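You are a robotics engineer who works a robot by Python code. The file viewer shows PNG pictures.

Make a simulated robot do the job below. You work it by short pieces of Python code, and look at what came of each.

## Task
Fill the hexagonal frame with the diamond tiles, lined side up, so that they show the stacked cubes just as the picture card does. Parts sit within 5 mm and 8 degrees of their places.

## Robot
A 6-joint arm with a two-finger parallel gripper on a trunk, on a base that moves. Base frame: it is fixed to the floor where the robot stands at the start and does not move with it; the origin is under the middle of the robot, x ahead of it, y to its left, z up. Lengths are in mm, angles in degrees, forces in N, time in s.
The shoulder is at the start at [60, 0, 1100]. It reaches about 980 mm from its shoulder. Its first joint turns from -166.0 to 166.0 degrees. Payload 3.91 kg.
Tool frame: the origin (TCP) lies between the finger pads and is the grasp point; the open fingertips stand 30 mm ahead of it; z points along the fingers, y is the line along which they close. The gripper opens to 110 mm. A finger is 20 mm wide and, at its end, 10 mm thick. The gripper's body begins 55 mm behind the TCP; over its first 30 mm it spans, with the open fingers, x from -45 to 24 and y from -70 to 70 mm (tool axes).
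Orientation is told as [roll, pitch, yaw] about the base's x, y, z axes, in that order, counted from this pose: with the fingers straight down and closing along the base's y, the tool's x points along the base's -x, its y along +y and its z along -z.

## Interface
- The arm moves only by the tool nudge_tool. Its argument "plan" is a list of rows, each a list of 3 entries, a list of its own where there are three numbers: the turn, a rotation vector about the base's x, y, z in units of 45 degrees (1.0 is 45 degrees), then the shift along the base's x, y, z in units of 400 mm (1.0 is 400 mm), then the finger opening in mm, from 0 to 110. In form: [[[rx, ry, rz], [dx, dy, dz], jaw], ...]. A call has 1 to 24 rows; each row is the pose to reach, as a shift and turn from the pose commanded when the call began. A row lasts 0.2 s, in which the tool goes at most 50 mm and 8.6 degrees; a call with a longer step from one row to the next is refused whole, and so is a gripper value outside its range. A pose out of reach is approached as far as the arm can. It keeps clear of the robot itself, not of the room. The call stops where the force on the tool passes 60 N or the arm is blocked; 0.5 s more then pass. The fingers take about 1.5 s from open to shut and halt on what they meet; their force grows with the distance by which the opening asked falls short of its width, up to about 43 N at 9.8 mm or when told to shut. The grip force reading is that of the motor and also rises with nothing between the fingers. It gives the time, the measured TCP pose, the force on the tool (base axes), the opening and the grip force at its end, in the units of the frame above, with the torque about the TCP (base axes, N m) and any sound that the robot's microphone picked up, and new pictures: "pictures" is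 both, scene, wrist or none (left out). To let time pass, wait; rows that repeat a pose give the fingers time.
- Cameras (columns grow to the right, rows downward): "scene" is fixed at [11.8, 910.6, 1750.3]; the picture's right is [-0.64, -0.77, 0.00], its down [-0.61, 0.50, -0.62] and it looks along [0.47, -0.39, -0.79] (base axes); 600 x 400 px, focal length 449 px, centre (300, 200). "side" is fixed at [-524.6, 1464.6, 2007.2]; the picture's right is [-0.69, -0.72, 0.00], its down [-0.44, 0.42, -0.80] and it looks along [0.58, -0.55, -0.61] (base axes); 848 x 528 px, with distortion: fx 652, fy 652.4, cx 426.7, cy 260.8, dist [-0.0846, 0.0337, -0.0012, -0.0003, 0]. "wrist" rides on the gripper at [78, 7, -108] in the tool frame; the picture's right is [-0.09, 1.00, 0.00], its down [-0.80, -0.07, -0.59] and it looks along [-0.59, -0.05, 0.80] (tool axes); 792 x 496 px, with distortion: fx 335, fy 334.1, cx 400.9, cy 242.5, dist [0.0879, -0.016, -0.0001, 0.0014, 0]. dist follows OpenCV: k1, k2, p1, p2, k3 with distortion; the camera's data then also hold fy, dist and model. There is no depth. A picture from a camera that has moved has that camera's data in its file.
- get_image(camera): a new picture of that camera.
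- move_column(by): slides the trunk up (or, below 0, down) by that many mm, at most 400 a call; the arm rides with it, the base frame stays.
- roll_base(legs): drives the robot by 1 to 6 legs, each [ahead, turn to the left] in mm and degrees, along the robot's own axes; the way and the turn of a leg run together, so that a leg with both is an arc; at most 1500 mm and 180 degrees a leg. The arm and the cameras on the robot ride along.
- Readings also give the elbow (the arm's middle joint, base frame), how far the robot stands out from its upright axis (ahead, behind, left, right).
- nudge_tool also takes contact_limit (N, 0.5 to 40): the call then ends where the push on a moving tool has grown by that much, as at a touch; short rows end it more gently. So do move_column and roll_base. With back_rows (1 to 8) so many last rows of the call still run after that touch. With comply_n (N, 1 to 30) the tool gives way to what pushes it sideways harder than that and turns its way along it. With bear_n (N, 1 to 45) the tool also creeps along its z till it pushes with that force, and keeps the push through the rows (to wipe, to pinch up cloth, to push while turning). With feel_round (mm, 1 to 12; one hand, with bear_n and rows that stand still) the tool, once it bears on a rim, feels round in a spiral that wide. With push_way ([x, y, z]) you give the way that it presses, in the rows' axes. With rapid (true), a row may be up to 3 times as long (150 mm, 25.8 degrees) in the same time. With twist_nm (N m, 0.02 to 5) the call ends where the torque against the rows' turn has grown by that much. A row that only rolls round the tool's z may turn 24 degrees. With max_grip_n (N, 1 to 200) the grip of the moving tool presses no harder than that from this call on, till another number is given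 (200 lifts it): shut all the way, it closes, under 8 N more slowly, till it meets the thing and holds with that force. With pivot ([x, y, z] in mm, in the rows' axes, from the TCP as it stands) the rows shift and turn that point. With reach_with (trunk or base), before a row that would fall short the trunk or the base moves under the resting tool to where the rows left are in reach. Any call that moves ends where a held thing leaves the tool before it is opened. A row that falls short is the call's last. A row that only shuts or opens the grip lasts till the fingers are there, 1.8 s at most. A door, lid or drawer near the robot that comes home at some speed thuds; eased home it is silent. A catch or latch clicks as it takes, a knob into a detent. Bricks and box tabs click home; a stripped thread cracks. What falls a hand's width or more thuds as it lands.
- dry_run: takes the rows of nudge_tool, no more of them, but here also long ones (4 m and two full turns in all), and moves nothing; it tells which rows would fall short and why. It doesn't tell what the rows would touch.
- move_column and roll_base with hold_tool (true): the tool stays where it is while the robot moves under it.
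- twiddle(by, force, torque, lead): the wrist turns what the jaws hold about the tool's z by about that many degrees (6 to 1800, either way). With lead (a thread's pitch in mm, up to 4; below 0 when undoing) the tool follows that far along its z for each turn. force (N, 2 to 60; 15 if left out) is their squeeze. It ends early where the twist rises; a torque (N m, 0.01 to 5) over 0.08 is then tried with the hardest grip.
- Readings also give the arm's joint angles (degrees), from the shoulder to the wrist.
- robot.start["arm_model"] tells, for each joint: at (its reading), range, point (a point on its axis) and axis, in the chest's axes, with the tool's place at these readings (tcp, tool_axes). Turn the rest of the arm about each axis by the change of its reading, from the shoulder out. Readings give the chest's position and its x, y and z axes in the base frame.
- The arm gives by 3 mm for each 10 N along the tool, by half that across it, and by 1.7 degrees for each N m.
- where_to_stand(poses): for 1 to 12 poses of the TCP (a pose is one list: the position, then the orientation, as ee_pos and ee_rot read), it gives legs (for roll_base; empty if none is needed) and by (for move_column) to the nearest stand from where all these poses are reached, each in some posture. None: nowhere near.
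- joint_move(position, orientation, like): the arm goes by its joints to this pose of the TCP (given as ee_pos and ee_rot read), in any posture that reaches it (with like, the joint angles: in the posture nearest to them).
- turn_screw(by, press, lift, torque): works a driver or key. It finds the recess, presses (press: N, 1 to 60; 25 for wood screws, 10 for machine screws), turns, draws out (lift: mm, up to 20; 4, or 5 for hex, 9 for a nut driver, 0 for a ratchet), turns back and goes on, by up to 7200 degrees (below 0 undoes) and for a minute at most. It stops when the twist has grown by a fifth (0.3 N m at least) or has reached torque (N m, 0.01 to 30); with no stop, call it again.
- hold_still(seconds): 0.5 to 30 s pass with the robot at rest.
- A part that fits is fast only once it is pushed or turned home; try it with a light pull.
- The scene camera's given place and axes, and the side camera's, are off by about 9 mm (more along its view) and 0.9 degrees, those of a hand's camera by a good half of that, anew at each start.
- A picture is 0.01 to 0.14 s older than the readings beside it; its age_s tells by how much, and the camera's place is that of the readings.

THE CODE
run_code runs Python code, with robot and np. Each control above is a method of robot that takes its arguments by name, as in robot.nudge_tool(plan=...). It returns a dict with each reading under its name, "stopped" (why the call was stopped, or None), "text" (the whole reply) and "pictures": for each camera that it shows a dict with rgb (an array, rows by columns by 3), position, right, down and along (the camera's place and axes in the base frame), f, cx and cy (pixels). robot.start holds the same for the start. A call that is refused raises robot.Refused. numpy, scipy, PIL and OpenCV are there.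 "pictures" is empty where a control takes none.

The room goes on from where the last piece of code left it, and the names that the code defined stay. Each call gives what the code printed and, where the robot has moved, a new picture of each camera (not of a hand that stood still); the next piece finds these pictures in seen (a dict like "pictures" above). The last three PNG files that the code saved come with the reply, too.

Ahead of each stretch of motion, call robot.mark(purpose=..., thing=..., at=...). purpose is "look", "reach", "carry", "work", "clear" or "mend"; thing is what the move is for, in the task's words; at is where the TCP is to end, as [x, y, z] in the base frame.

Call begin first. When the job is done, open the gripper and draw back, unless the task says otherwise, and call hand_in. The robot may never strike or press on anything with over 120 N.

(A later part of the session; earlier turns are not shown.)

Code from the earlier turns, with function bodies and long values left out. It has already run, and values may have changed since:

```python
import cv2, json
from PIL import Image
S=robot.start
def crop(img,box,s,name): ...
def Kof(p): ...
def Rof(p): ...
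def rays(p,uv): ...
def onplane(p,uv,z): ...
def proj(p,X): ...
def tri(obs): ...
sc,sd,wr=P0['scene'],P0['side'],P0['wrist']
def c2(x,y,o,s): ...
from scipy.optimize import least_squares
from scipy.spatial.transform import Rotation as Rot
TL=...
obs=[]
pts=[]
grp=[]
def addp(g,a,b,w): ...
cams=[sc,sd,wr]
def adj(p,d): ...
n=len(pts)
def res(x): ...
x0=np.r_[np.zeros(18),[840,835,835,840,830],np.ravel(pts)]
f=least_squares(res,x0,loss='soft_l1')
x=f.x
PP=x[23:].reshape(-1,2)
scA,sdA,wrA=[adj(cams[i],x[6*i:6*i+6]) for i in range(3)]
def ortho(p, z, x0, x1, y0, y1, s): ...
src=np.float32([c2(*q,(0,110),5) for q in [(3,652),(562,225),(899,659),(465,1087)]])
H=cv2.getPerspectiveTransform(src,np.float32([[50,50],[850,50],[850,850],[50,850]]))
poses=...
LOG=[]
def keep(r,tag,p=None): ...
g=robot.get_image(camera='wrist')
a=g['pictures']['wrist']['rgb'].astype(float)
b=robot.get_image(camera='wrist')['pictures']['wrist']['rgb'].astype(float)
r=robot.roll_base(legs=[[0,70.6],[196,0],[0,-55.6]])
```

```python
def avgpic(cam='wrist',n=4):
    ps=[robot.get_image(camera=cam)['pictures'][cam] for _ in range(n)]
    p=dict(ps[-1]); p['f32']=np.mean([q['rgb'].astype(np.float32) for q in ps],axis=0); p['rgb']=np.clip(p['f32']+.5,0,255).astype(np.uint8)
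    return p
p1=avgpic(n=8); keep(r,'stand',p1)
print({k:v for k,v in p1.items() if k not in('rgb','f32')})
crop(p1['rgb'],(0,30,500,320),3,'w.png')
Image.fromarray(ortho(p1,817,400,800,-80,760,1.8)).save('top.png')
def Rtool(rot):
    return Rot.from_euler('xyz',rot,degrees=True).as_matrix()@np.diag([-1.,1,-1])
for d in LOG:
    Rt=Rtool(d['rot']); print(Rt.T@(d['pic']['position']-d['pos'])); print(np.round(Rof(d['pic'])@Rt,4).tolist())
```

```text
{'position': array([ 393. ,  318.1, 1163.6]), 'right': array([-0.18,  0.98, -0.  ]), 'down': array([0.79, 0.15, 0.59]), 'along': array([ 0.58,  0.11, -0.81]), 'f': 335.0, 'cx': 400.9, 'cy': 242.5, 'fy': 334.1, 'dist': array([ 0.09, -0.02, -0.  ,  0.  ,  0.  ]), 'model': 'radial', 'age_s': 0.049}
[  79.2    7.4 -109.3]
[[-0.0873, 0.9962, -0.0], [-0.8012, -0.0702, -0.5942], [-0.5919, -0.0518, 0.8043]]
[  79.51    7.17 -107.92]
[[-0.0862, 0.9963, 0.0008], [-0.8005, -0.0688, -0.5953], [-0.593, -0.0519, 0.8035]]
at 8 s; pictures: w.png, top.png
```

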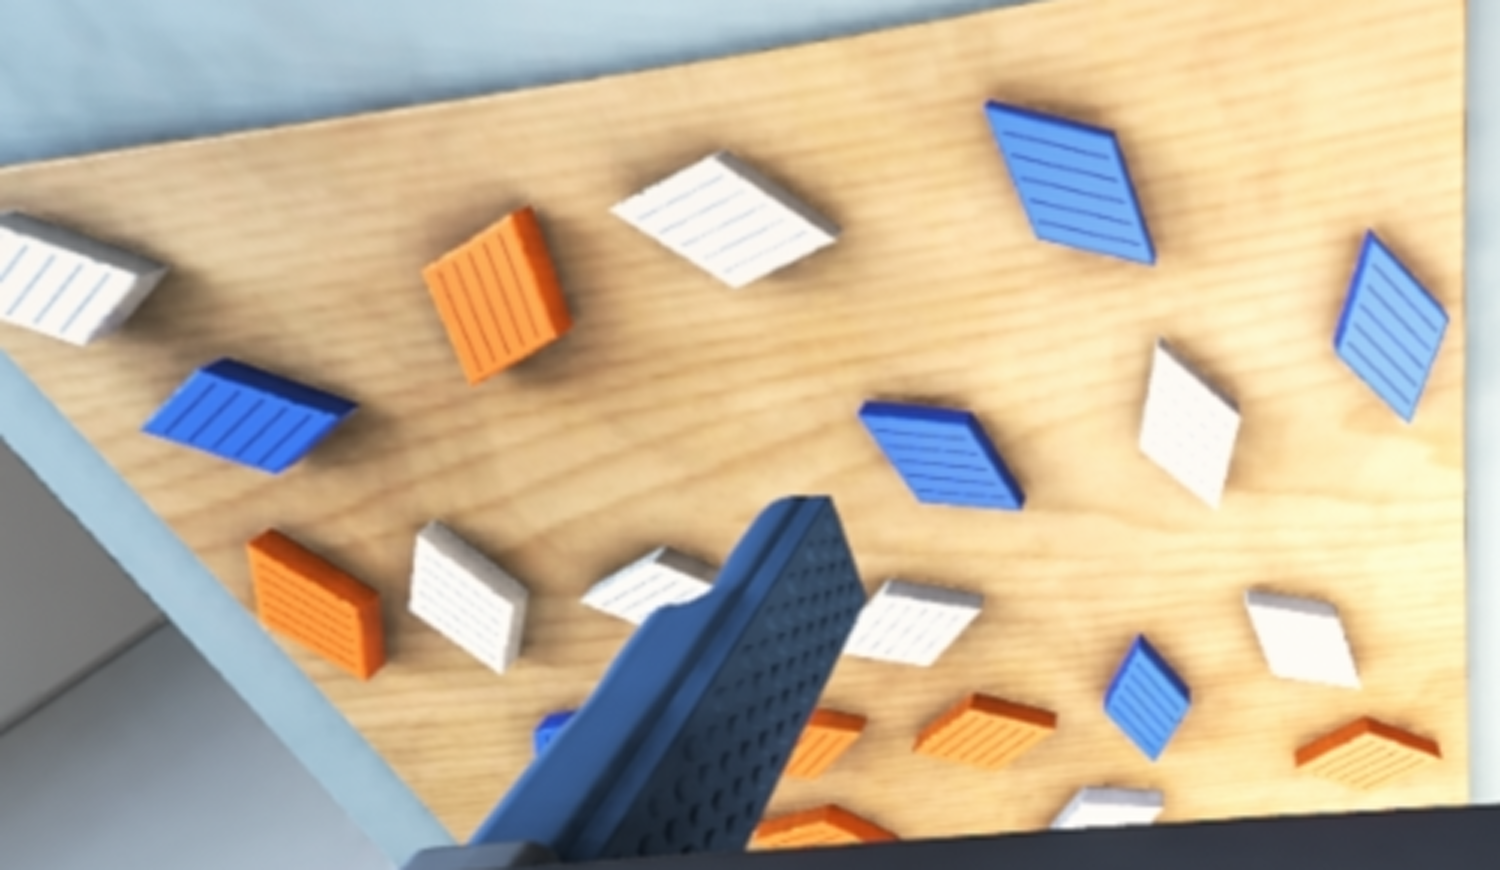

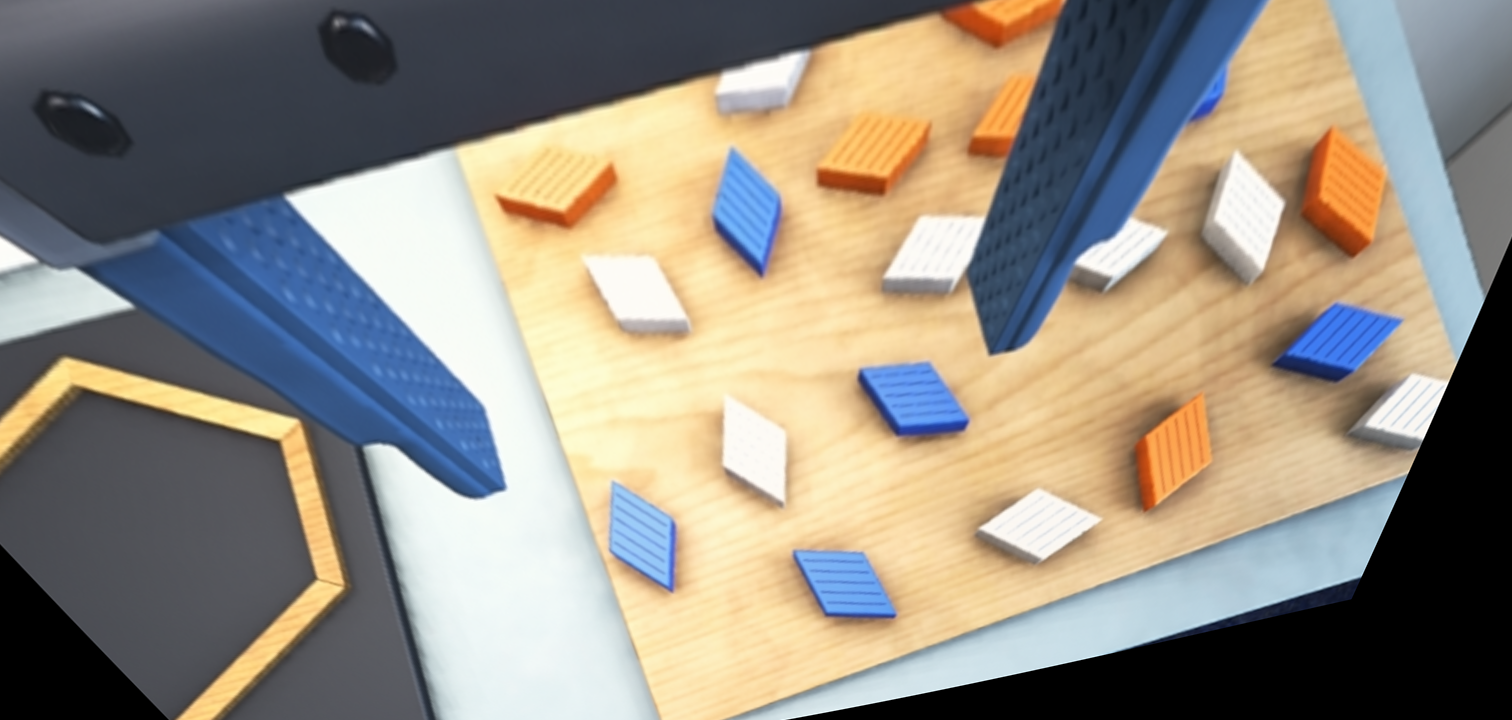

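```python
CMD=dict(p=np.array(r['ee_pos'],float),yaw=15.3,jaw=110.)
def retime(P,Y,vmax=44,wmax=7.8,acc=16,v_end=None):
    # P dense Nx3, Y dense yaw; returns row samples
    ds=np.maximum(np.linalg.norm(np.diff(P,axis=0),axis=1),np.abs(np.diff(Y))*vmax/wmax)+1e-9
    s=np.r_[0,np.cumsum(ds)]; L=s[-1]
    ss=np.linspace(0,L,600)
    v=np.minimum(vmax,np.minimum(np.sqrt(2*acc*ss+1e-6),np.sqrt(2*acc*0.7*(L-ss)+1e-6)))
    t=np.r_[0,np.cumsum(np.diff(ss)/((v[1:]+v[:-1])/2))]
    n=max(1,int(np.ceil(t[-1]))); sr=np.interp(np.arange(1,n+1)/n*t[-1],t,ss)
    return np.c_[[np.interp(sr,s,P[:,k]) for k in range(3)]].T,np.interp(sr,s,Y)
def bez(ctrl,n=200):
    from math import comb
    c=np.array(ctrl,float); m=len(c)-1; t=np.linspace(0,1,n)[:,None]
    return sum(comb(m,k)*t**k*(1-t)**(m-k)*c[k] for k in range(m+1))
def rows_for(P,Y,J):
    return [[[0,0,float((y-CMD['yaw'])/45)],[float(a) for a in (p-CMD['p'])/400],float(j)] for p,y,j in zip(P,Y,J)]
def run_rows(P,Y,J,**kw):
    global last
    plan=rows_for(P,Y,J)
    r=robot.nudge_tool(plan=plan,**kw); last=r
    if r['stopped'] is None:
        CMD.update(p=np.array(P[-1],float),yaw=float(Y[-1]),jaw=float(J[-1]))
    else:
        print('STOPPED',r['stopped']); CMD.update(p=np.array(r['ee_pos'],float),yaw=float(r['ee_rot'][2]),jaw=float(J[-1]))
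    return r
def brief(r): print('t',r['time_s'],'pos',r['ee_pos'],'rot',r['ee_rot'],'cmd',CMD['p'],round(CMD['yaw'],2),'F',r['ft_force'],'gap',r['finger_gap'],'gf',r['gripper_force'],r['stopped'])
def look(r,tag,n=4):
    d=keep(r,tag,avgpic(n=n)); d['cmd']=CMD['p'].copy(); d['cyaw']=CMD['yaw']; d['q']=r['joint angles']; return d
p0=CMD['p']; p1_=np.array([551,340,893.])
P=bez([p0,p0+(p1_-p0)*[.5,.5,.3],p1_+[0,0,50],p1_]); Y=np.linspace(CMD['yaw'],-1,len(P))
P,Y=retime(P,Y); print(len(P))
robot.mark(purpose='reach',thing='white diamond tile',at=[551,340,843])
r=run_rows(P,Y,[48]*len(P)); brief(r); print(r['text'])
d=look(r,'hover18')
crop(d['pic']['rgb'],(200,60,600,320),3.5,'w.png')
```

```text
8
t 9.8 pos [549.8, 338.4, 892.7] rot [-0.2, -0.1, -0.6] cmd [551. 340. 893.] -1.0 F [-1.2, -0.7, -0.2] gap 48.1 gf 0.1 None
time_s: 9.8
ee_pos: [549.8, 338.4, 892.7]
ee_rot: [-0.2, -0.1, -0.6]
ft_force: [-1.2, -0.7, -0.2]
ft_torque: [0.0, -0.01, 0.01]
finger_gap: 48.1
gripper_force: 0.1
joint angles: [-1.2, 33.2, 0.0, 120.6, -0.4, 26.2, 17.6]
elbow: [359.3, 282.3, 1415.0]
joints allow a turn about the tool's z of: [150.0, -190.0]
trunk travel left (down, up): [-525.0, 85.0]
robot x, y, heading: [61.4, 198.5, 15.2]
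stands out: [556.0, 260.0, 276.0, 263.0]
chest position: [63.2, 195.6, 1100.3]
chest axes: [[0.9643, 0.2648, -0.0003], [-0.2648, 0.9643, -0.0001], [0.0002, 0.0002, 1.0]]
at 10 s; pictures: scene, wrist, side, w.png
```

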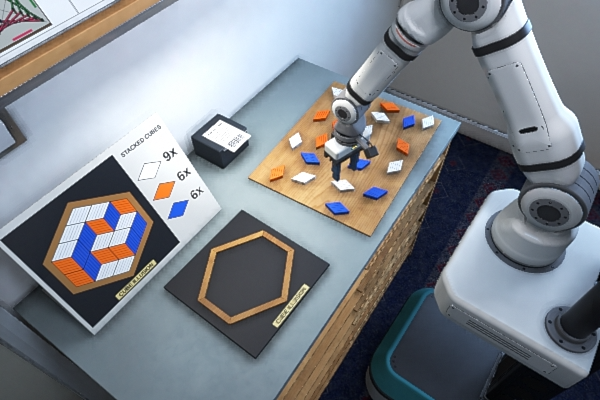

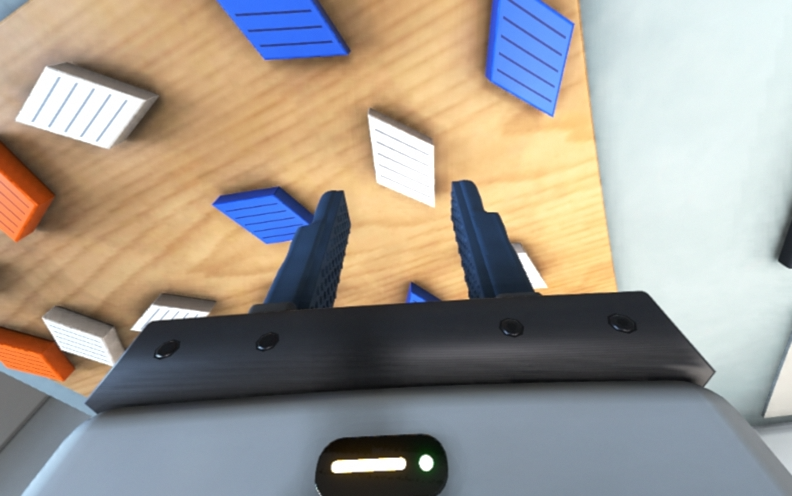

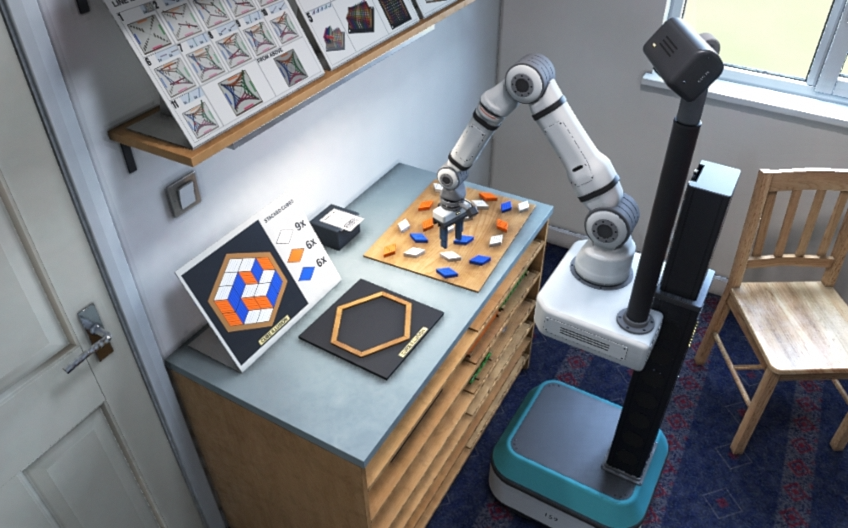

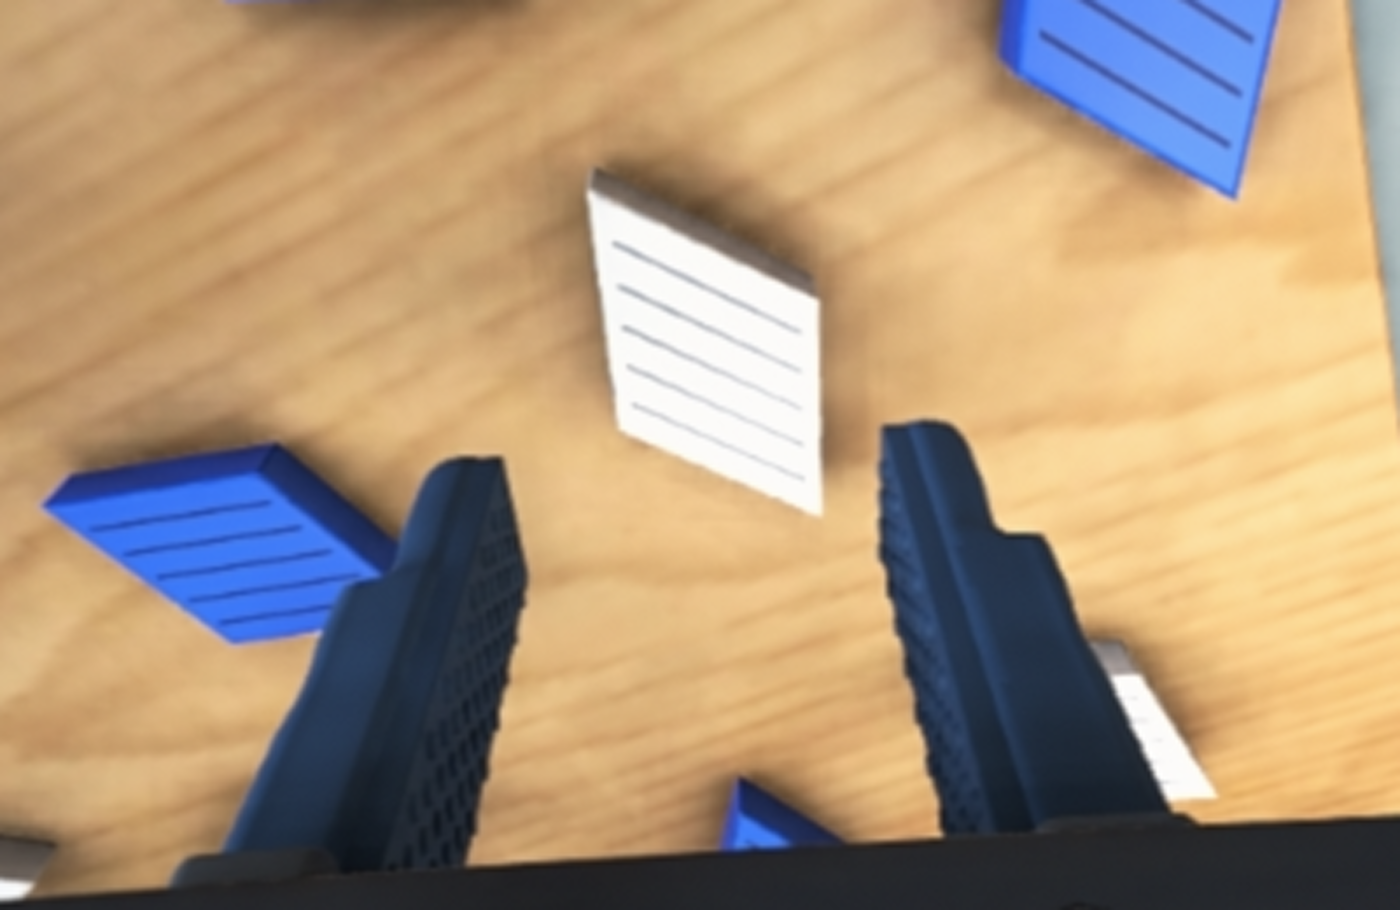

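```python
from scipy.ndimage import map_coordinates, gaussian_filter1d
KW,DW=Kof(wr)
TC0=np.array([78.5,7.,-108.]); RC0=Rof(LOG[0]['pic'])@Rtool([0,0,0])   # rows: cam axes in tool frame
def rv(v): return Rot.from_rotvec(np.radians(v)).as_matrix()
def he_of(h): return TC0+h[:3], RC0@rv(h[3:6]).T
def tool_of(d,e): return d['pos']+e[:3], rv(e[3:6])@Rtool(d['rot'])
def cam_of(tp,tR,h):
    t,R=he_of(h); return tp+tR@t, R@tR.T
def pj(cam,X):
    c=(np.asarray(X,float).reshape(-1,3)-cam[0])@cam[1].T
    zz=np.maximum(c[:,2],1e-3); x=c[:,0]/zz; y=c[:,1]/zz; r2=np.minimum(x*x+y*y,3.); d=DW
    k=1+d[0]*r2+d[1]*r2*r2
    return np.c_[KW[0,0]*(x*k+2*d[2]*x*y+d[3]*(r2+2*x*x))+KW[0,2],KW[1,1]*(y*k+d[2]*(r2+2*y*y)+2*d[3]*x*y)+KW[1,2]]
def unp(uv):
    n=cv2.undistortPointsIter(np.array(uv,float).reshape(-1,1,2),KW,DW,None,None,(3,50,1e-9)).reshape(-1,2)
    return np.c_[n,np.ones(len(n))]
def gripmask(gap,h,grow=3):
    m=np.zeros((496,792),np.uint8)
    cv2.fillPoly(m,[np.int32([(0,496),(80,420),(83,400),(147,318),(645,288),(718,372),(712,390),(792,470),(792,496)])],1)
    cam=he_of(h)
    for sg in(1,-1):
        for (xa,ya,yb,za,zb) in [(11,0,11,5,30.5),(12,0,19,-40,8),(16,-2,28,-56,-38)]:
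            B=np.array([[x,sg*(gap/2+y),z] for x in(-xa,xa) for y in(ya,yb) for z in(za,zb)])
            cv2.fillConvexPoly(m,cv2.convexHull(np.int32(np.round(pj(cam,B)))),1)
    return cv2.dilate(m,np.ones((2*grow+1,)*2,np.uint8))
def R2(a): a=np.radians(a); return np.array([[np.cos(a),-np.sin(a)],[np.sin(a),np.cos(a)]])
C30=np.cos(np.pi/6)
def rhomb(x,y,th,s): return np.array([[s*C30,0],[0,s/2],[-s*C30,0],[0,-s/2]])@R2(th).T+[x,y]
def tile_segs(x,y,th,zt,s,h,lsp):
    V=rhomb(x,y,th,s); out=np.zeros((13,2,3))
    for k in range(4):
        out[k,:,:2]=out[4+k,:,:2]=V[[k,(k+1)%4]]; out[k,:,2]=zt; out[4+k,:,2]=zt-h
    a=R2(th+30)[:,0]; b=R2(th-30)[:,0]
    for k in range(5):
        c=np.array([x,y])+b*(k-2)*lsp
        out[8+k,0,:2]=c-a*s*.4; out[8+k,1,:2]=c+a*s*.4; out[8+k,:,2]=zt
    return out
def find_edges(img,mask,cam,seg,kind,R=3.,step=2.5,trim=.12,minc=5,sig=None):
    e=pj(cam,seg); 
    if not np.all(((seg-cam[0])@cam[1][2])>20): return np.zeros((0,2))
    L=np.linalg.norm(e[1]-e[0]); n=int(min(60,max(3,L*(1-2*trim)/step)))
    t=np.linspace(trim,1-trim,n)[:,None]; X=seg[0]*(1-t)+seg[1]*t
    c=(X-cam[0])@cam[1].T; fov=(np.hypot(c[:,0],c[:,1])/c[:,2])<1.45
    u=pj(cam,X); tg=pj(cam,X+(seg[1]-seg[0])*1e-3)-u; tg/=np.linalg.norm(tg,axis=1,keepdims=True)+1e-12; nr=np.c_[tg[:,1],-tg[:,0]]
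    ok=fov&(u[:,0]>R+3)&(u[:,0]<789-R)&(u[:,1]>R+3)&(u[:,1]<493-R)
    u,tg,nr=u[ok],tg[ok],nr[ok]
    if len(u)==0: return np.zeros((0,2))
    ok=mask[np.int32(u[:,1]+.5),np.int32(u[:,0]+.5)]==0; u,tg,nr=u[ok],tg[ok],nr[ok]
    if len(u)==0: return np.zeros((0,2))
    o=np.arange(-R-2,R+2.01,.25); pr=0
    for dt in(-1,0,1):
        G=(u[:,None]+nr[:,None]*o[None,:,None]+dt*tg[:,None]).astype(np.float32)
        pr=pr+cv2.remap(img,G[...,0],G[...,1],cv2.INTER_CUBIC,borderMode=cv2.BORDER_REPLICATE)/3
    if kind=='step': g=np.linalg.norm(gaussian_filter1d(pr,2.,axis=1,order=1),axis=2)*4
    else: g=gaussian_filter1d(pr.sum(2)/1.7,2.6,axis=1,order=2)*16
    w=np.exp(-.5*(o/(sig or R*.8))**2)*(np.abs(o)<=R)
    pk=np.zeros_like(g,bool); pk[:,1:-1]=(g[:,1:-1]>g[:,:-2])&(g[:,1:-1]>=g[:,2:])
    sc_=g*w*pk; i=np.clip(sc_.argmax(1),1,len(o)-2); j=np.arange(len(u))
    ok=(sc_[j,i]>0)&(g[j,i]>minc)
    a,b,c=g[j,i-1],g[j,i],g[j,i+1]; off=o[i]+.25*.5*(a-c)/np.where(np.abs(a-2*b+c)>1e-9,a-2*b+c,1)
    return (u+nr*off[:,None])[ok]
def lineres(cam,seg,rays_):
    a=(seg[...,0,:]-cam[0])@cam[1].T; b=(seg[...,1,:]-cam[0])@cam[1].T
    n=np.cross(a,b); n=n/np.hypot(n[...,0],n[...,1])[...,None]
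    return (rays_*n).sum(-1)*335
def tile_vis(cam,sg,minw=2.6):
    out=[]
    for k in range(4):
        e=sg[k,1]-sg[k,0]; nrm=np.array([e[1],-e[0],0]); m=sg[k].mean(0)
        front=nrm@(cam[0]-m)>0
        mb=(sg[4+k].mean(0)-cam[0])@cam[1].T
        wpx=abs(lineres(cam,sg[k],mb/mb[2]))
        if not front: out.append((k,'step',9))
        elif wpx>minw: out+= [(k,'step',wpx),(4+k,'step',wpx)]
    a=(sg[9].mean(0)-cam[0])@cam[1].T; sp=abs(lineres(cam,sg[10],a/a[2]))
    if sp>4: out+=[(8+k,'line',sp) for k in range(5)]
    return out
TH=[-13,-40,18.6,8,-65,-70,-85,-58.6,-76,-30,-52,-60,-56,11.6,63.7,-81,-72,56.5,27.8,57.4,28.7]
TILE=np.c_[PP[:21],TH]; COL=[t[0] for t in TL]
def draw(d,cam,segs,box=(0,0,792,330),s=2,name='ov.png',pts=None):
    x0,y0,x1,y1=box
    im=cv2.resize(d['pic']['rgb'][y0:y1,x0:x1],None,fx=s,fy=s,interpolation=cv2.INTER_CUBIC)
    for sg in segs:
        X=sg[0]+np.linspace(0,1,8)[:,None]*(sg[1]-sg[0]); c=(X-cam[0])@cam[1].T
        if (c[:,2]<20).any() or (np.hypot(c[:,0],c[:,1])/c[:,2]>1.6).any(): continue
        u=(pj(cam,X)-[x0,y0]+.5)*s-.5
        cv2.polylines(im,[np.int32(u*16)],False,(0,255,0),1,cv2.LINE_AA,4)
    if pts is not None:
        for u in (np.array(pts)-[x0,y0]+.5)*s-.5: cv2.circle(im,tuple(np.int32(u*16)),16,(255,0,0),-1,cv2.LINE_AA,4)
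    if name: Image.fromarray(im).save(name)
    return im
for d in LOG:
    d['img']=d['pic'].get('f32',d['pic']['rgb'].astype(np.float32)); d['e']=np.zeros(6)
HE=np.zeros(6); ims=[]
for d in LOG:
    cam=cam_of(*tool_of(d,d['e']),HE)
    im=draw(d,cam,np.concatenate([tile_segs(*t,817,38,10,6.3)[:4] for t in TILE]),name=None)
    m=cv2.resize(gripmask(d['gap'],HE)[:330],None,fx=2,fy=2); im[m>0]=im[m>0]*.7+[70,0,0]; ims.append(im)
Image.fromarray(np.vstack(ims)).save('ov.png')
```

```text
at 10 s; pictures: ov.png
```

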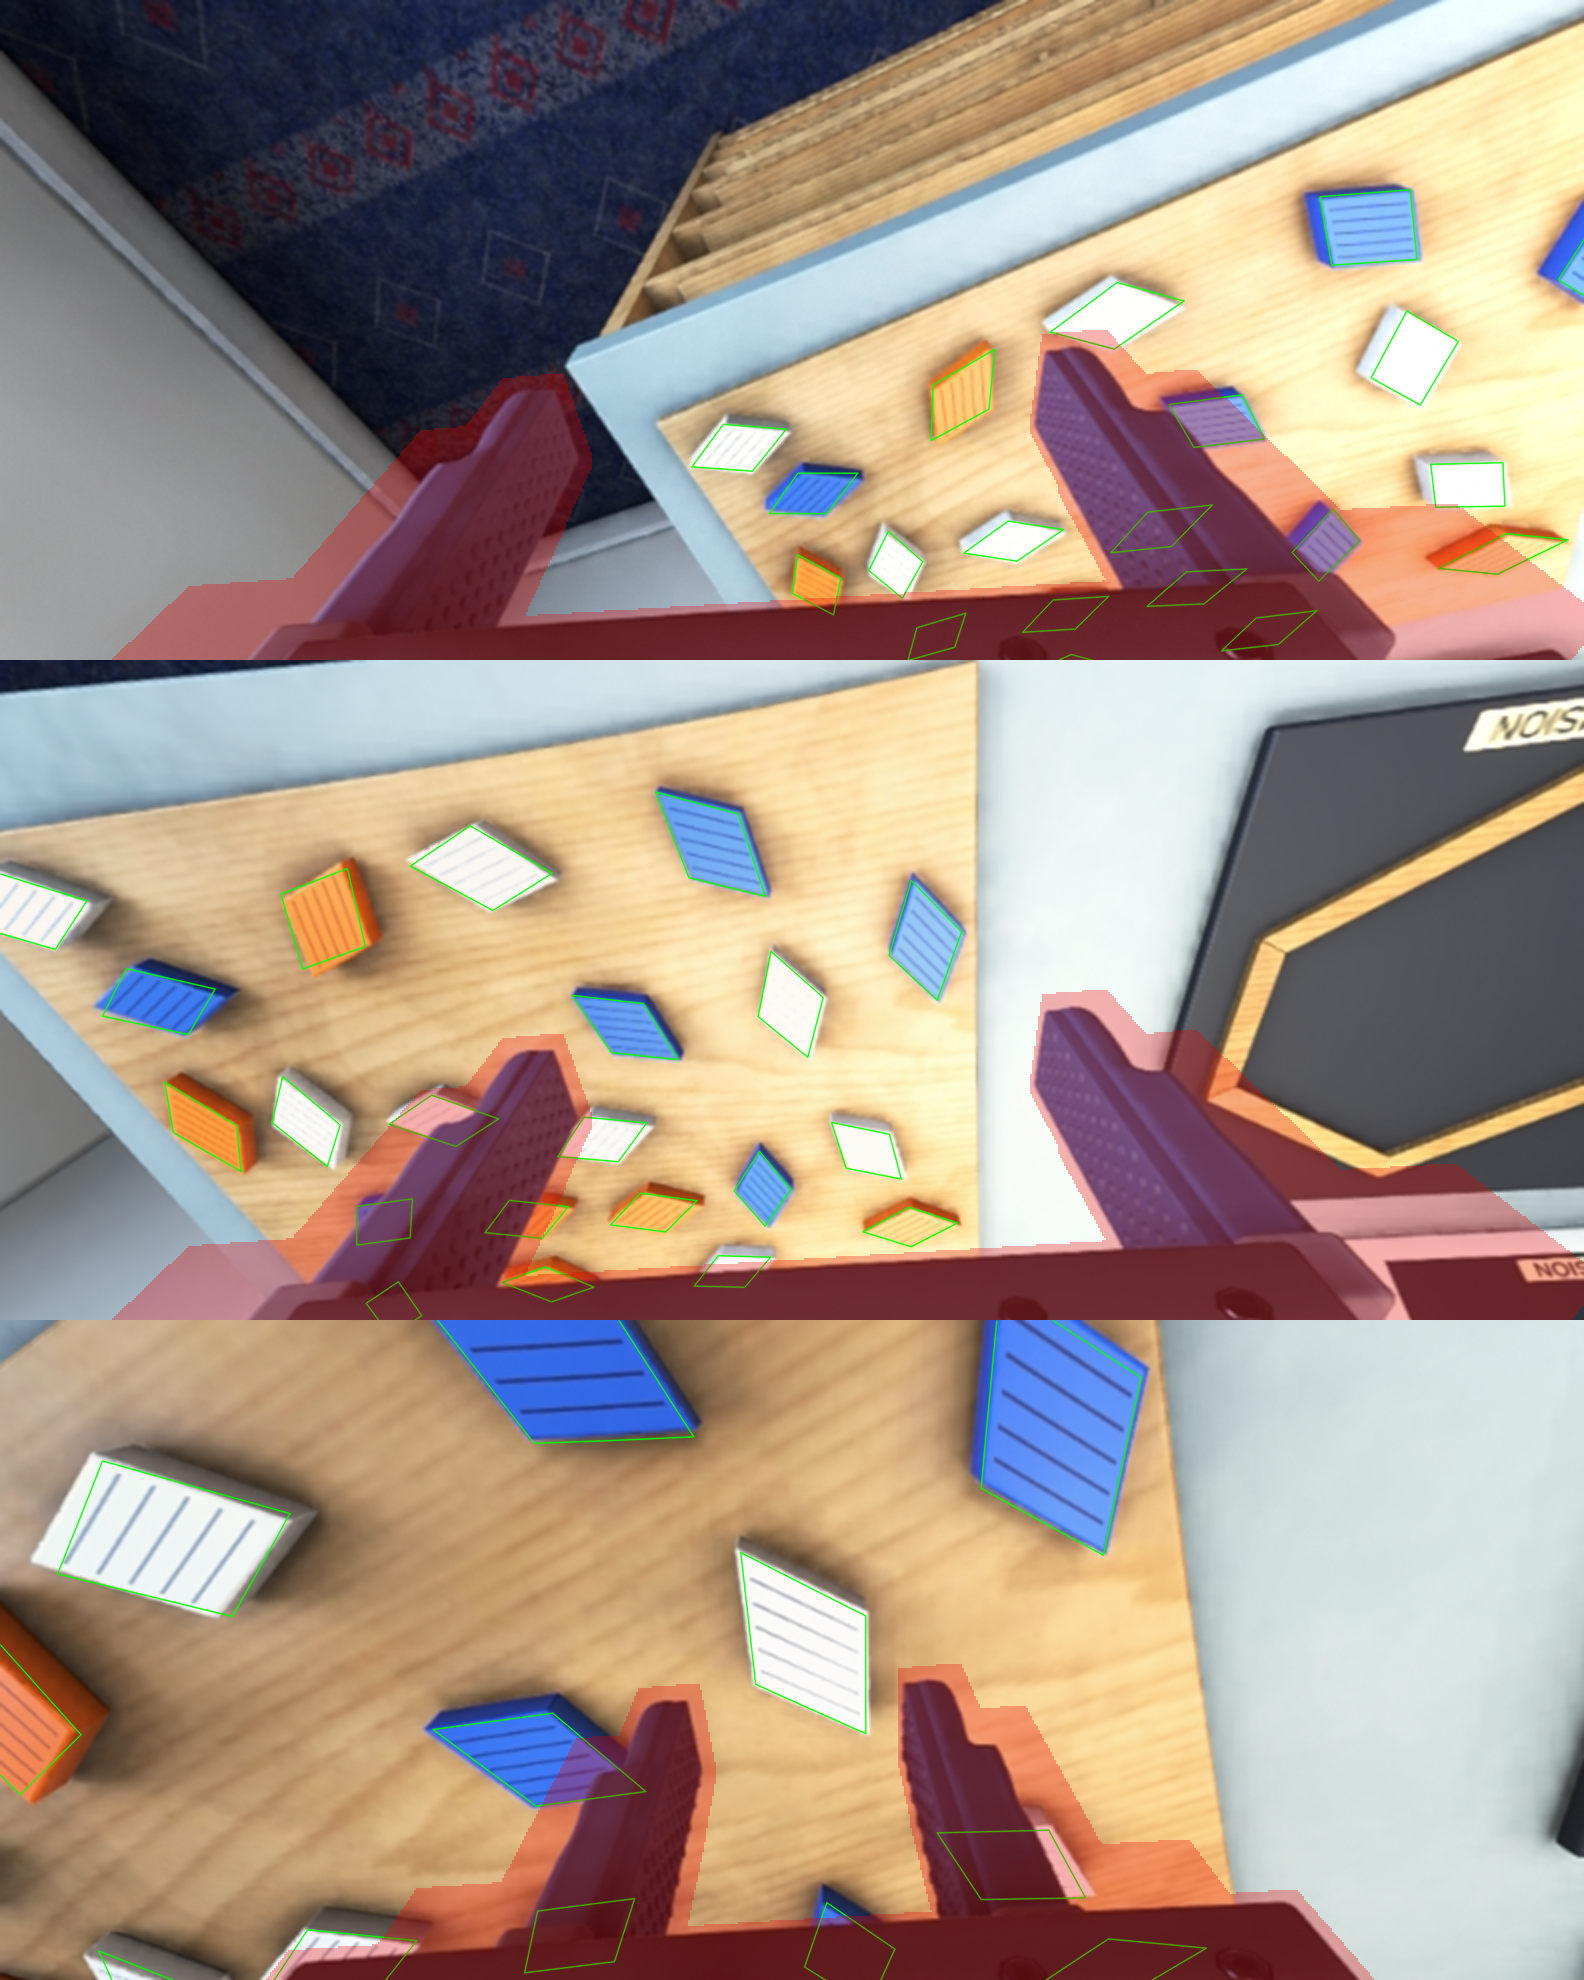

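```python
from scipy.sparse import lil_matrix
G=dict(zt=817.,s=38.,h=10.,lsp=6.2,bias=0.)
FR=dict(x=491.7,y=695.,th=-75.3,dA=101.5,dB=84.6,w=14.,zt=815.,zf=807.)
NANG=np.array([0,60,120,180,240,300.]); NRM=np.c_[np.cos(np.radians(NANG)),np.sin(np.radians(NANG))]
def hexv(dA,dB):
    D=np.array([dA,dB,dB,dA,dB,dB]); return np.array([np.linalg.solve(NRM[[k-1,k]],D[[k-1,k]]) for k in range(6)])
def f2w(uv,F=None):
    F=F or FR; return np.asarray(uv)@R2(F['th']).T+[F['x'],F['y']]
def w2f(xy,F=None):
    F=F or FR; return (np.asarray(xy)-[F['x'],F['y']])@R2(F['th'])
def frame_segs(F):
    out=np.zeros((24,2,3)); I=f2w(hexv(F['dA'],F['dB']),F); O=f2w(hexv(F['dA']+F['w'],F['dB']+F['w']),F)
    for k in range(6):
        j=(k+1)%6
        out[k,:,:2]=out[6+k,:,:2]=I[[j,k]]; out[12+k,:,:2]=out[18+k,:,:2]=O[[k,j]]
    out[:6,:,2]=out[12:18,:,2]=F['zt']; out[6:12,:,2]=out[18:,:,2]=F['zf']
    return out
def frame_vis(cam,sg,minw=2.6):
    out=[]
    for k in list(range(6))+list(range(12,18)):
        e=sg[k,1]-sg[k,0]; nrm=np.array([e[1],-e[0],0]); m=sg[k].mean(0)
        mb=(sg[6+k].mean(0)-cam[0])@cam[1].T; wpx=abs(lineres(cam,sg[k],mb/mb[2]))
        if nrm@(cam[0]-m)<=0: out.append((k,'step',9))
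        elif wpx>minw: out+=[(k,'step',wpx),(6+k,'step',wpx)]
    return out
def getcam(d,h=None): return cam_of(*tool_of(d,d['e']),HE if h is None else h)
def collect(d,R,tiles=None,frame=True,lines=True):
    cam=getcam(d); mask=d.get('mask')
    if mask is None: mask=gripmask(d['gap'],HE)
    ob=[]
    for i in (d.get('onboard',range(21)) if tiles is None else tiles):
        sg=tile_segs(*TILE[i],G['zt'],G['s'],G['h'],G['lsp'])
        for k,kind,wpx in tile_vis(cam,sg):
            if kind=='line' and not lines: continue
            u=find_edges(d['img'],mask,cam,sg[k],kind,R=min(R,max(1.5,wpx*.5)) if wpx!=9 else R,minc=4 if kind=='step' else 2)
            if len(u)>=2: ob.append((i,k,unp(u),u))
    if frame:
        sg=frame_segs(FR); fm=d.get('fmask',mask)
        for k,kind,wpx in frame_vis(cam,sg):
            if k in d.get('skipf',()): continue
            u=find_edges(d['img'],fm,cam,sg[k],kind,R=min(R,max(1.5,wpx*.5)) if wpx!=9 else R,trim=.06,step=3)
            if len(u)>=3: ob.append((-1,k,unp(u),u))
    d['ob']=ob
GK=['zt','s','h','lsp','bias']; FK=list(FR)
FING=[]  # (tool point, pixel, sigma)
def bundle(views,fs=.35,verbose=True,nfev=25):
    global HE,TILE
    nv=len(views)
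    x0=np.r_[HE,[G[k] for k in GK],[FR[k] for k in FK],TILE.ravel(),np.ravel([d['e'] for d in views])]
    iG=6;iF=iG+len(GK);iT=iF+len(FK);iV=iT+63
    pk=[]
    for d in views:
        I=np.concatenate([np.full(len(o[2]),o[0]) for o in d['ob']]); Kk=np.concatenate([np.full(len(o[2]),o[1]) for o in d['ob']])
        W=np.concatenate([np.full(len(o[2]),min(1,np.sqrt(8/len(o[2])))) for o in d['ob']])
        W=W*np.where(((I>=0)&(Kk>=4)&(Kk<8))|((I<0)&((Kk//6)%2==1)),.5,1)
        pk.append((I,Kk,np.concatenate([o[2] for o in d['ob']]),W))
    def fun(x):
        g=dict(zip(GK,x[iG:iF])); F=dict(zip(FK,x[iF:iT])); T=x[iT:iV].reshape(21,3)
        A=np.zeros((22,24,2,3))
        for i in range(21): A[i,:13]=tile_segs(*T[i],g['zt'],g['s'],g['h'],g['lsp'])
        A[21]=frame_segs(F); out=[]
        for v,d in enumerate(views):
            e=x[iV+6*v:iV+6*v+6]; cam=cam_of(*tool_of(d,e),x[:6]); I,Kk,ry,W=pk[v]
            rr=lineres(cam,A[I,Kk],ry)
            rr=rr-g['bias']*((I>=0)&(Kk<4))
            rr=rr/fs; rr=np.sign(rr)*np.sqrt(2*np.log1p(rr*rr/2))
            out.append(rr*W)
        for v,d in enumerate(views):
            e=x[iV+6*v:iV+6*v+6]; out+= [e[:3]/d.get('sp',.7),e[3:]/.17]
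        out+=[x[:3]/3.5,x[3:6]/.35,(x[iG:iV]-x0[iG:iV])/20,[g['bias']/.3]]
        for X,uv,sg in FING: out.append((pj(he_of(x[:6]),X)[0]-uv)/sg)
        return np.concatenate(out)
    f=least_squares(fun,x0,max_nfev=nfev,x_scale='jac',method='trf'); x=f.x
    HE=x[:6].copy(); G.update(zip(GK,x[iG:iF])); FR.update(zip(FK,x[iF:iT])); TILE=x[iT:iV].reshape(21,3).copy()
    for v,d in enumerate(views): d['e']=x[iV+6*v:iV+6*v+6].copy()
    if verbose:
        sd_=np.sqrt(np.diag(np.linalg.inv(f.jac.T@f.jac)))
        print('rms',np.sqrt(np.mean(f.fun**2)),'HE',HE,'+-',sd_[:6]); print({k:round(float(v),2) for k,v in G.items()},sd_[iG:iF]); print({k:round(float(v),2) for k,v in FR.items()},sd_[iF:iT])
        for d in views: print(d['tag'],d['e'])
import time; t0=time.time()
for R in (6,5,4,3,2.5,2):
    for d in LOG: collect(d,R,lines=R<=3)
    bundle(LOG,fs=R/3 if R>2.5 else .35,verbose=R in(6,2),nfev=10)
print(time.time()-t0)
def ovall(views,name='ov.png'):
    Image.fromarray(np.vstack([draw(d,getcam(d),np.concatenate([tile_segs(*t,G['zt'],G['s'],G['h'],G['lsp'])[:4] for t in TILE]+[frame_segs(FR)]),name=None,pts=np.concatenate([o[3] for o in d['ob']])) for d in views])).save(name)
ovall(LOG)
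```

```text
rms 0.2634672870474678 HE [ 0.51  0.28  0.09 -0.04  0.17 -0.1 ] +- [2.39 2.38 3.41 0.13 0.19 0.2 ]
{'zt': 818.73, 's': 38.41, 'h': 12.09, 'lsp': 6.2, 'bias': 0.32} [ 3.57  0.37  0.42 20.    0.15]
{'x': 489.55, 'y': 695.42, 'th': -75.13, 'dA': 103.59, 'dB': 86.36, 'w': 13.84, 'zt': 814.76, 'zf': 808.13} [ 4.31 12.08  0.86  3.58  2.81  0.89 10.96 11.2 ]
start [-0.11  0.06  0.08  0.04 -0.    0.08]
stand [-0.06 -0.3  -0.05 -0.08 -0.05  0.01]
hover18 [ 0.23  0.22 -0.04  0.05  0.06 -0.07]
rms 0.42562993685087 HE [ 2.29  2.49 -0.01  0.01 -0.   -0.23] +- [2.13 2.14 3.41 0.1  0.11 0.17]
{'zt': 819.92, 's': 38.82, 'h': 12.25, 'lsp': 6.61, 'bias': 0.22} [3.49 0.12 0.1  0.02 0.03]
{'x': 487.06, 'y': 697.64, 'th': -74.78, 'dA': 103.99, 'dB': 86.77, 'w': 13.91, 'zt': 814.98, 'zf': 809.82} [ 3.9  12.01  0.2   3.3   2.74  0.46 10.91 11.06]
start [-0.15  0.22  0.44  0.03 -0.01  0.06]
stand [-0.31 -0.38 -0.34 -0.06 -0.11  0.05]
hover18 [ 0.46  0.16 -0.1   0.05  0.09 -0.07]
44.565136671066284
at 10 s; pictures: ov.png
```

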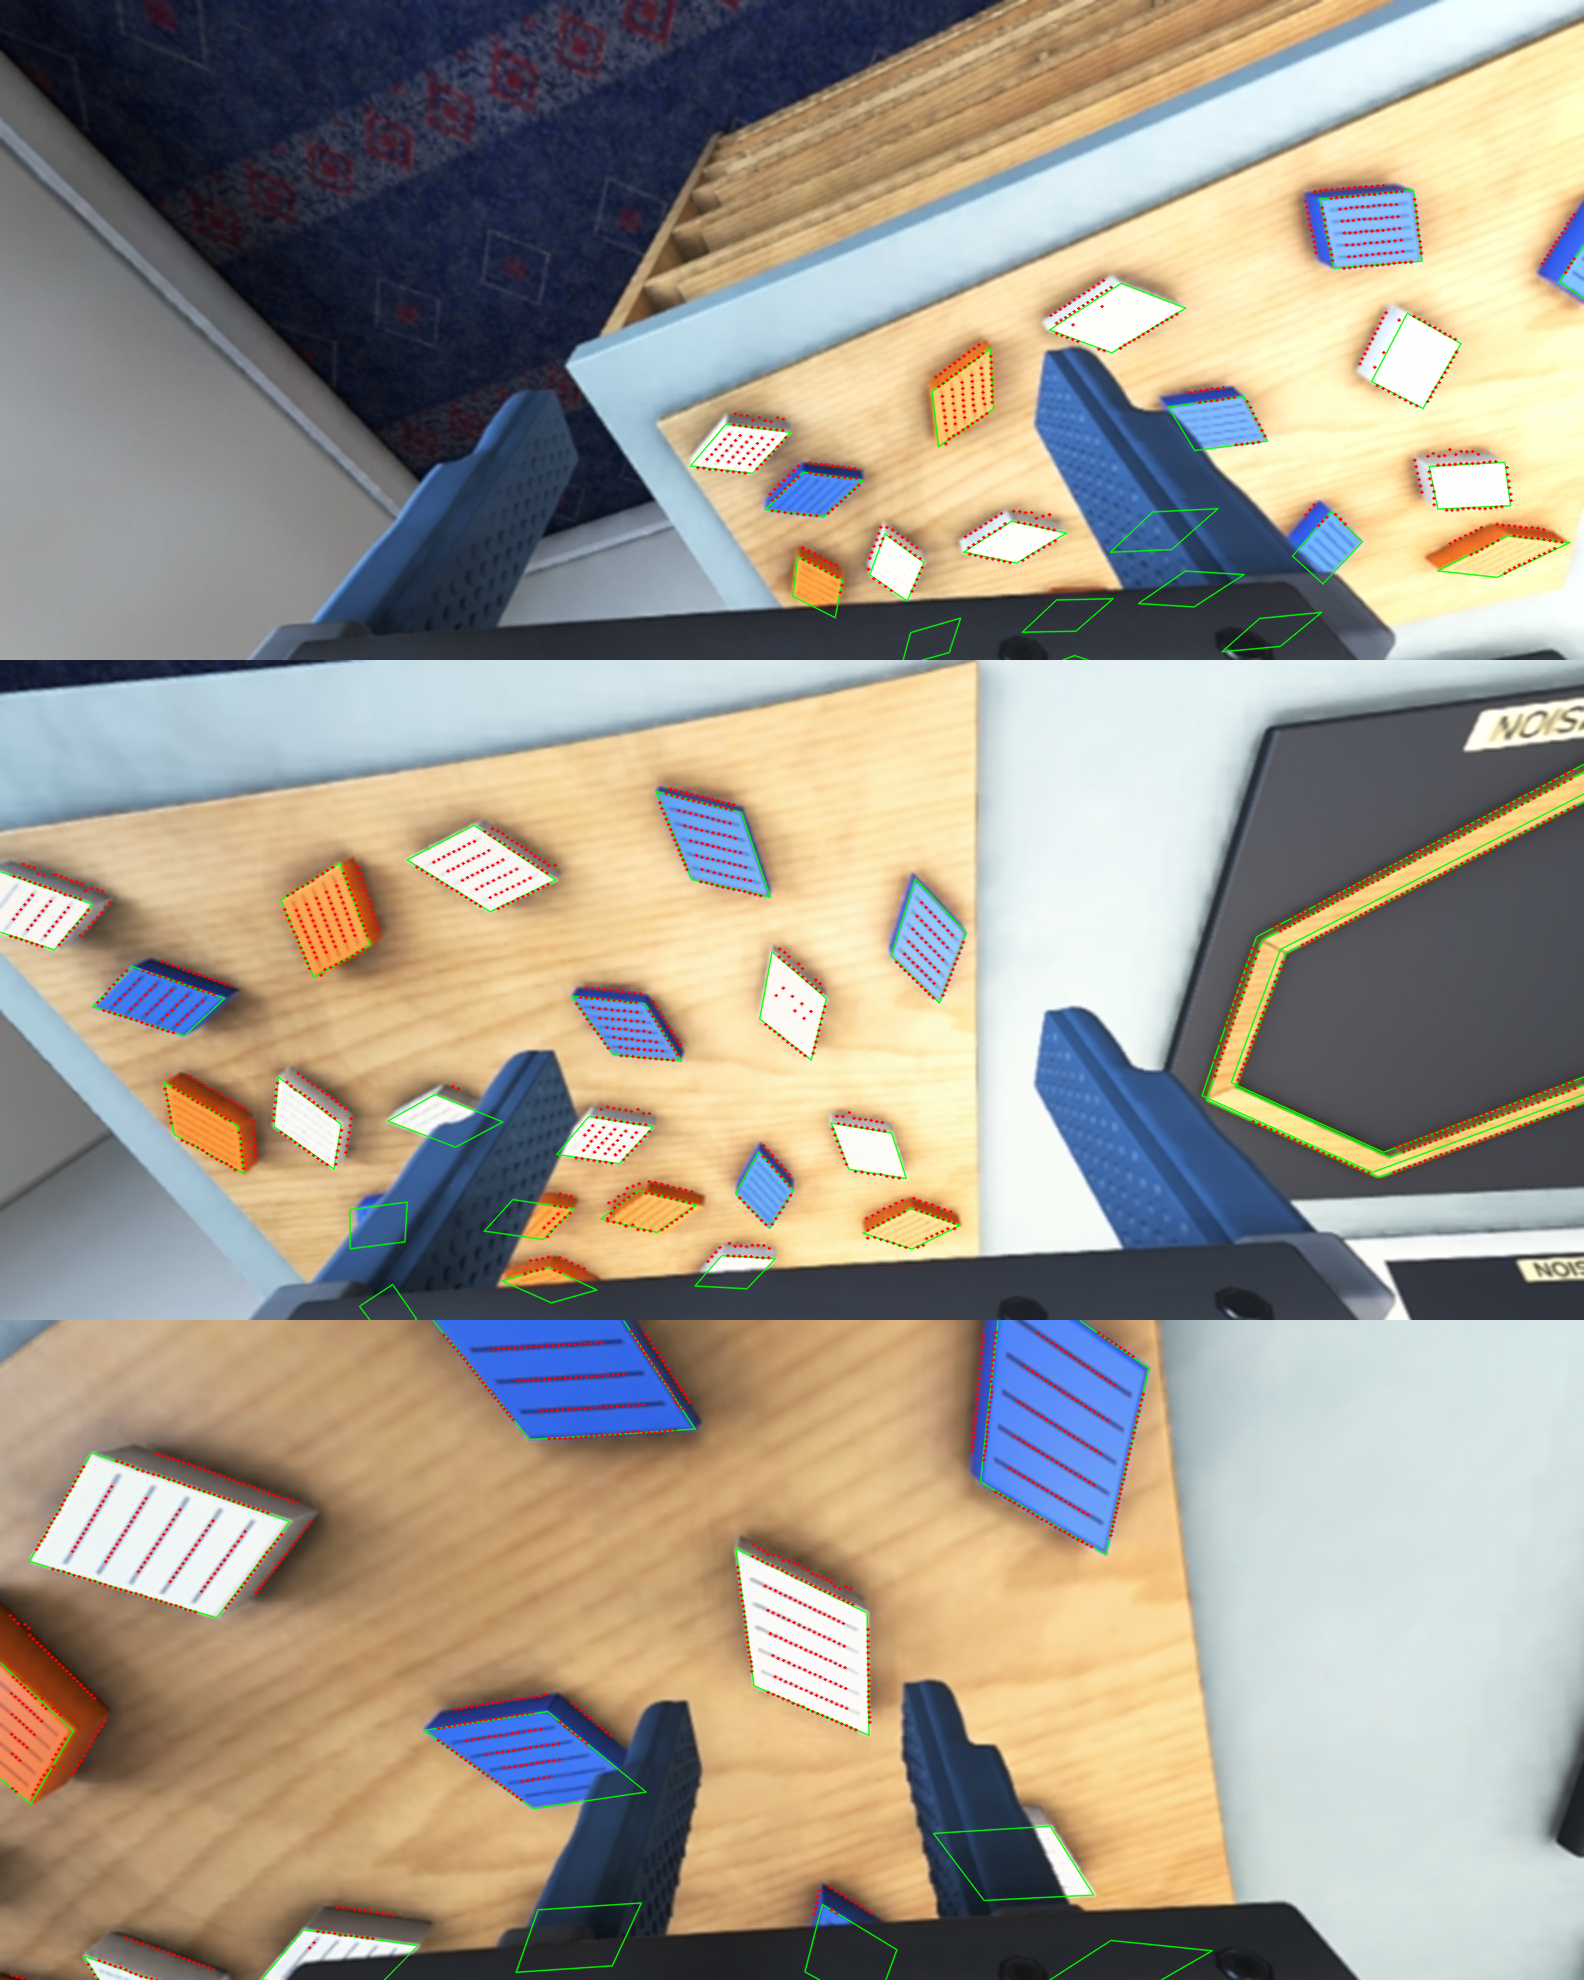

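```python
def zoom(img,box,s,gamma=0.6):
    x0,y0,x1,y1=box
    im=cv2.resize(img[y0:y1,x0:x1],None,fx=s,fy=s,interpolation=cv2.INTER_CUBIC)
    return np.uint8(255*(np.clip(im,0,255)/255.)**gamma)
bx=[(1,(235,180,305,250)),(1,(500,160,570,230)),(2,(295,175,365,245)),(2,(435,165,505,235))]
ims=[]
for v,b in bx:
    im=zoom(LOG[v]['img'],b,10); g=LOG[v]['gap']
    for sg in(1,-1):
        for xx in(10,-10):
            for yy in (0,10):
                u=(pj(he_of(HE),[xx,sg*(g/2+yy),30])[0]-b[:2]+.5)*10-.5
                cv2.circle(im,tuple(np.int32(u)),4,(255,0,0),-1)
    ims.append(im)
Image.fromarray(np.vstack([np.hstack(ims[:2]),np.hstack(ims[2:])])).save('f.png')
```

```text
at 10 s; pictures: f.png
```

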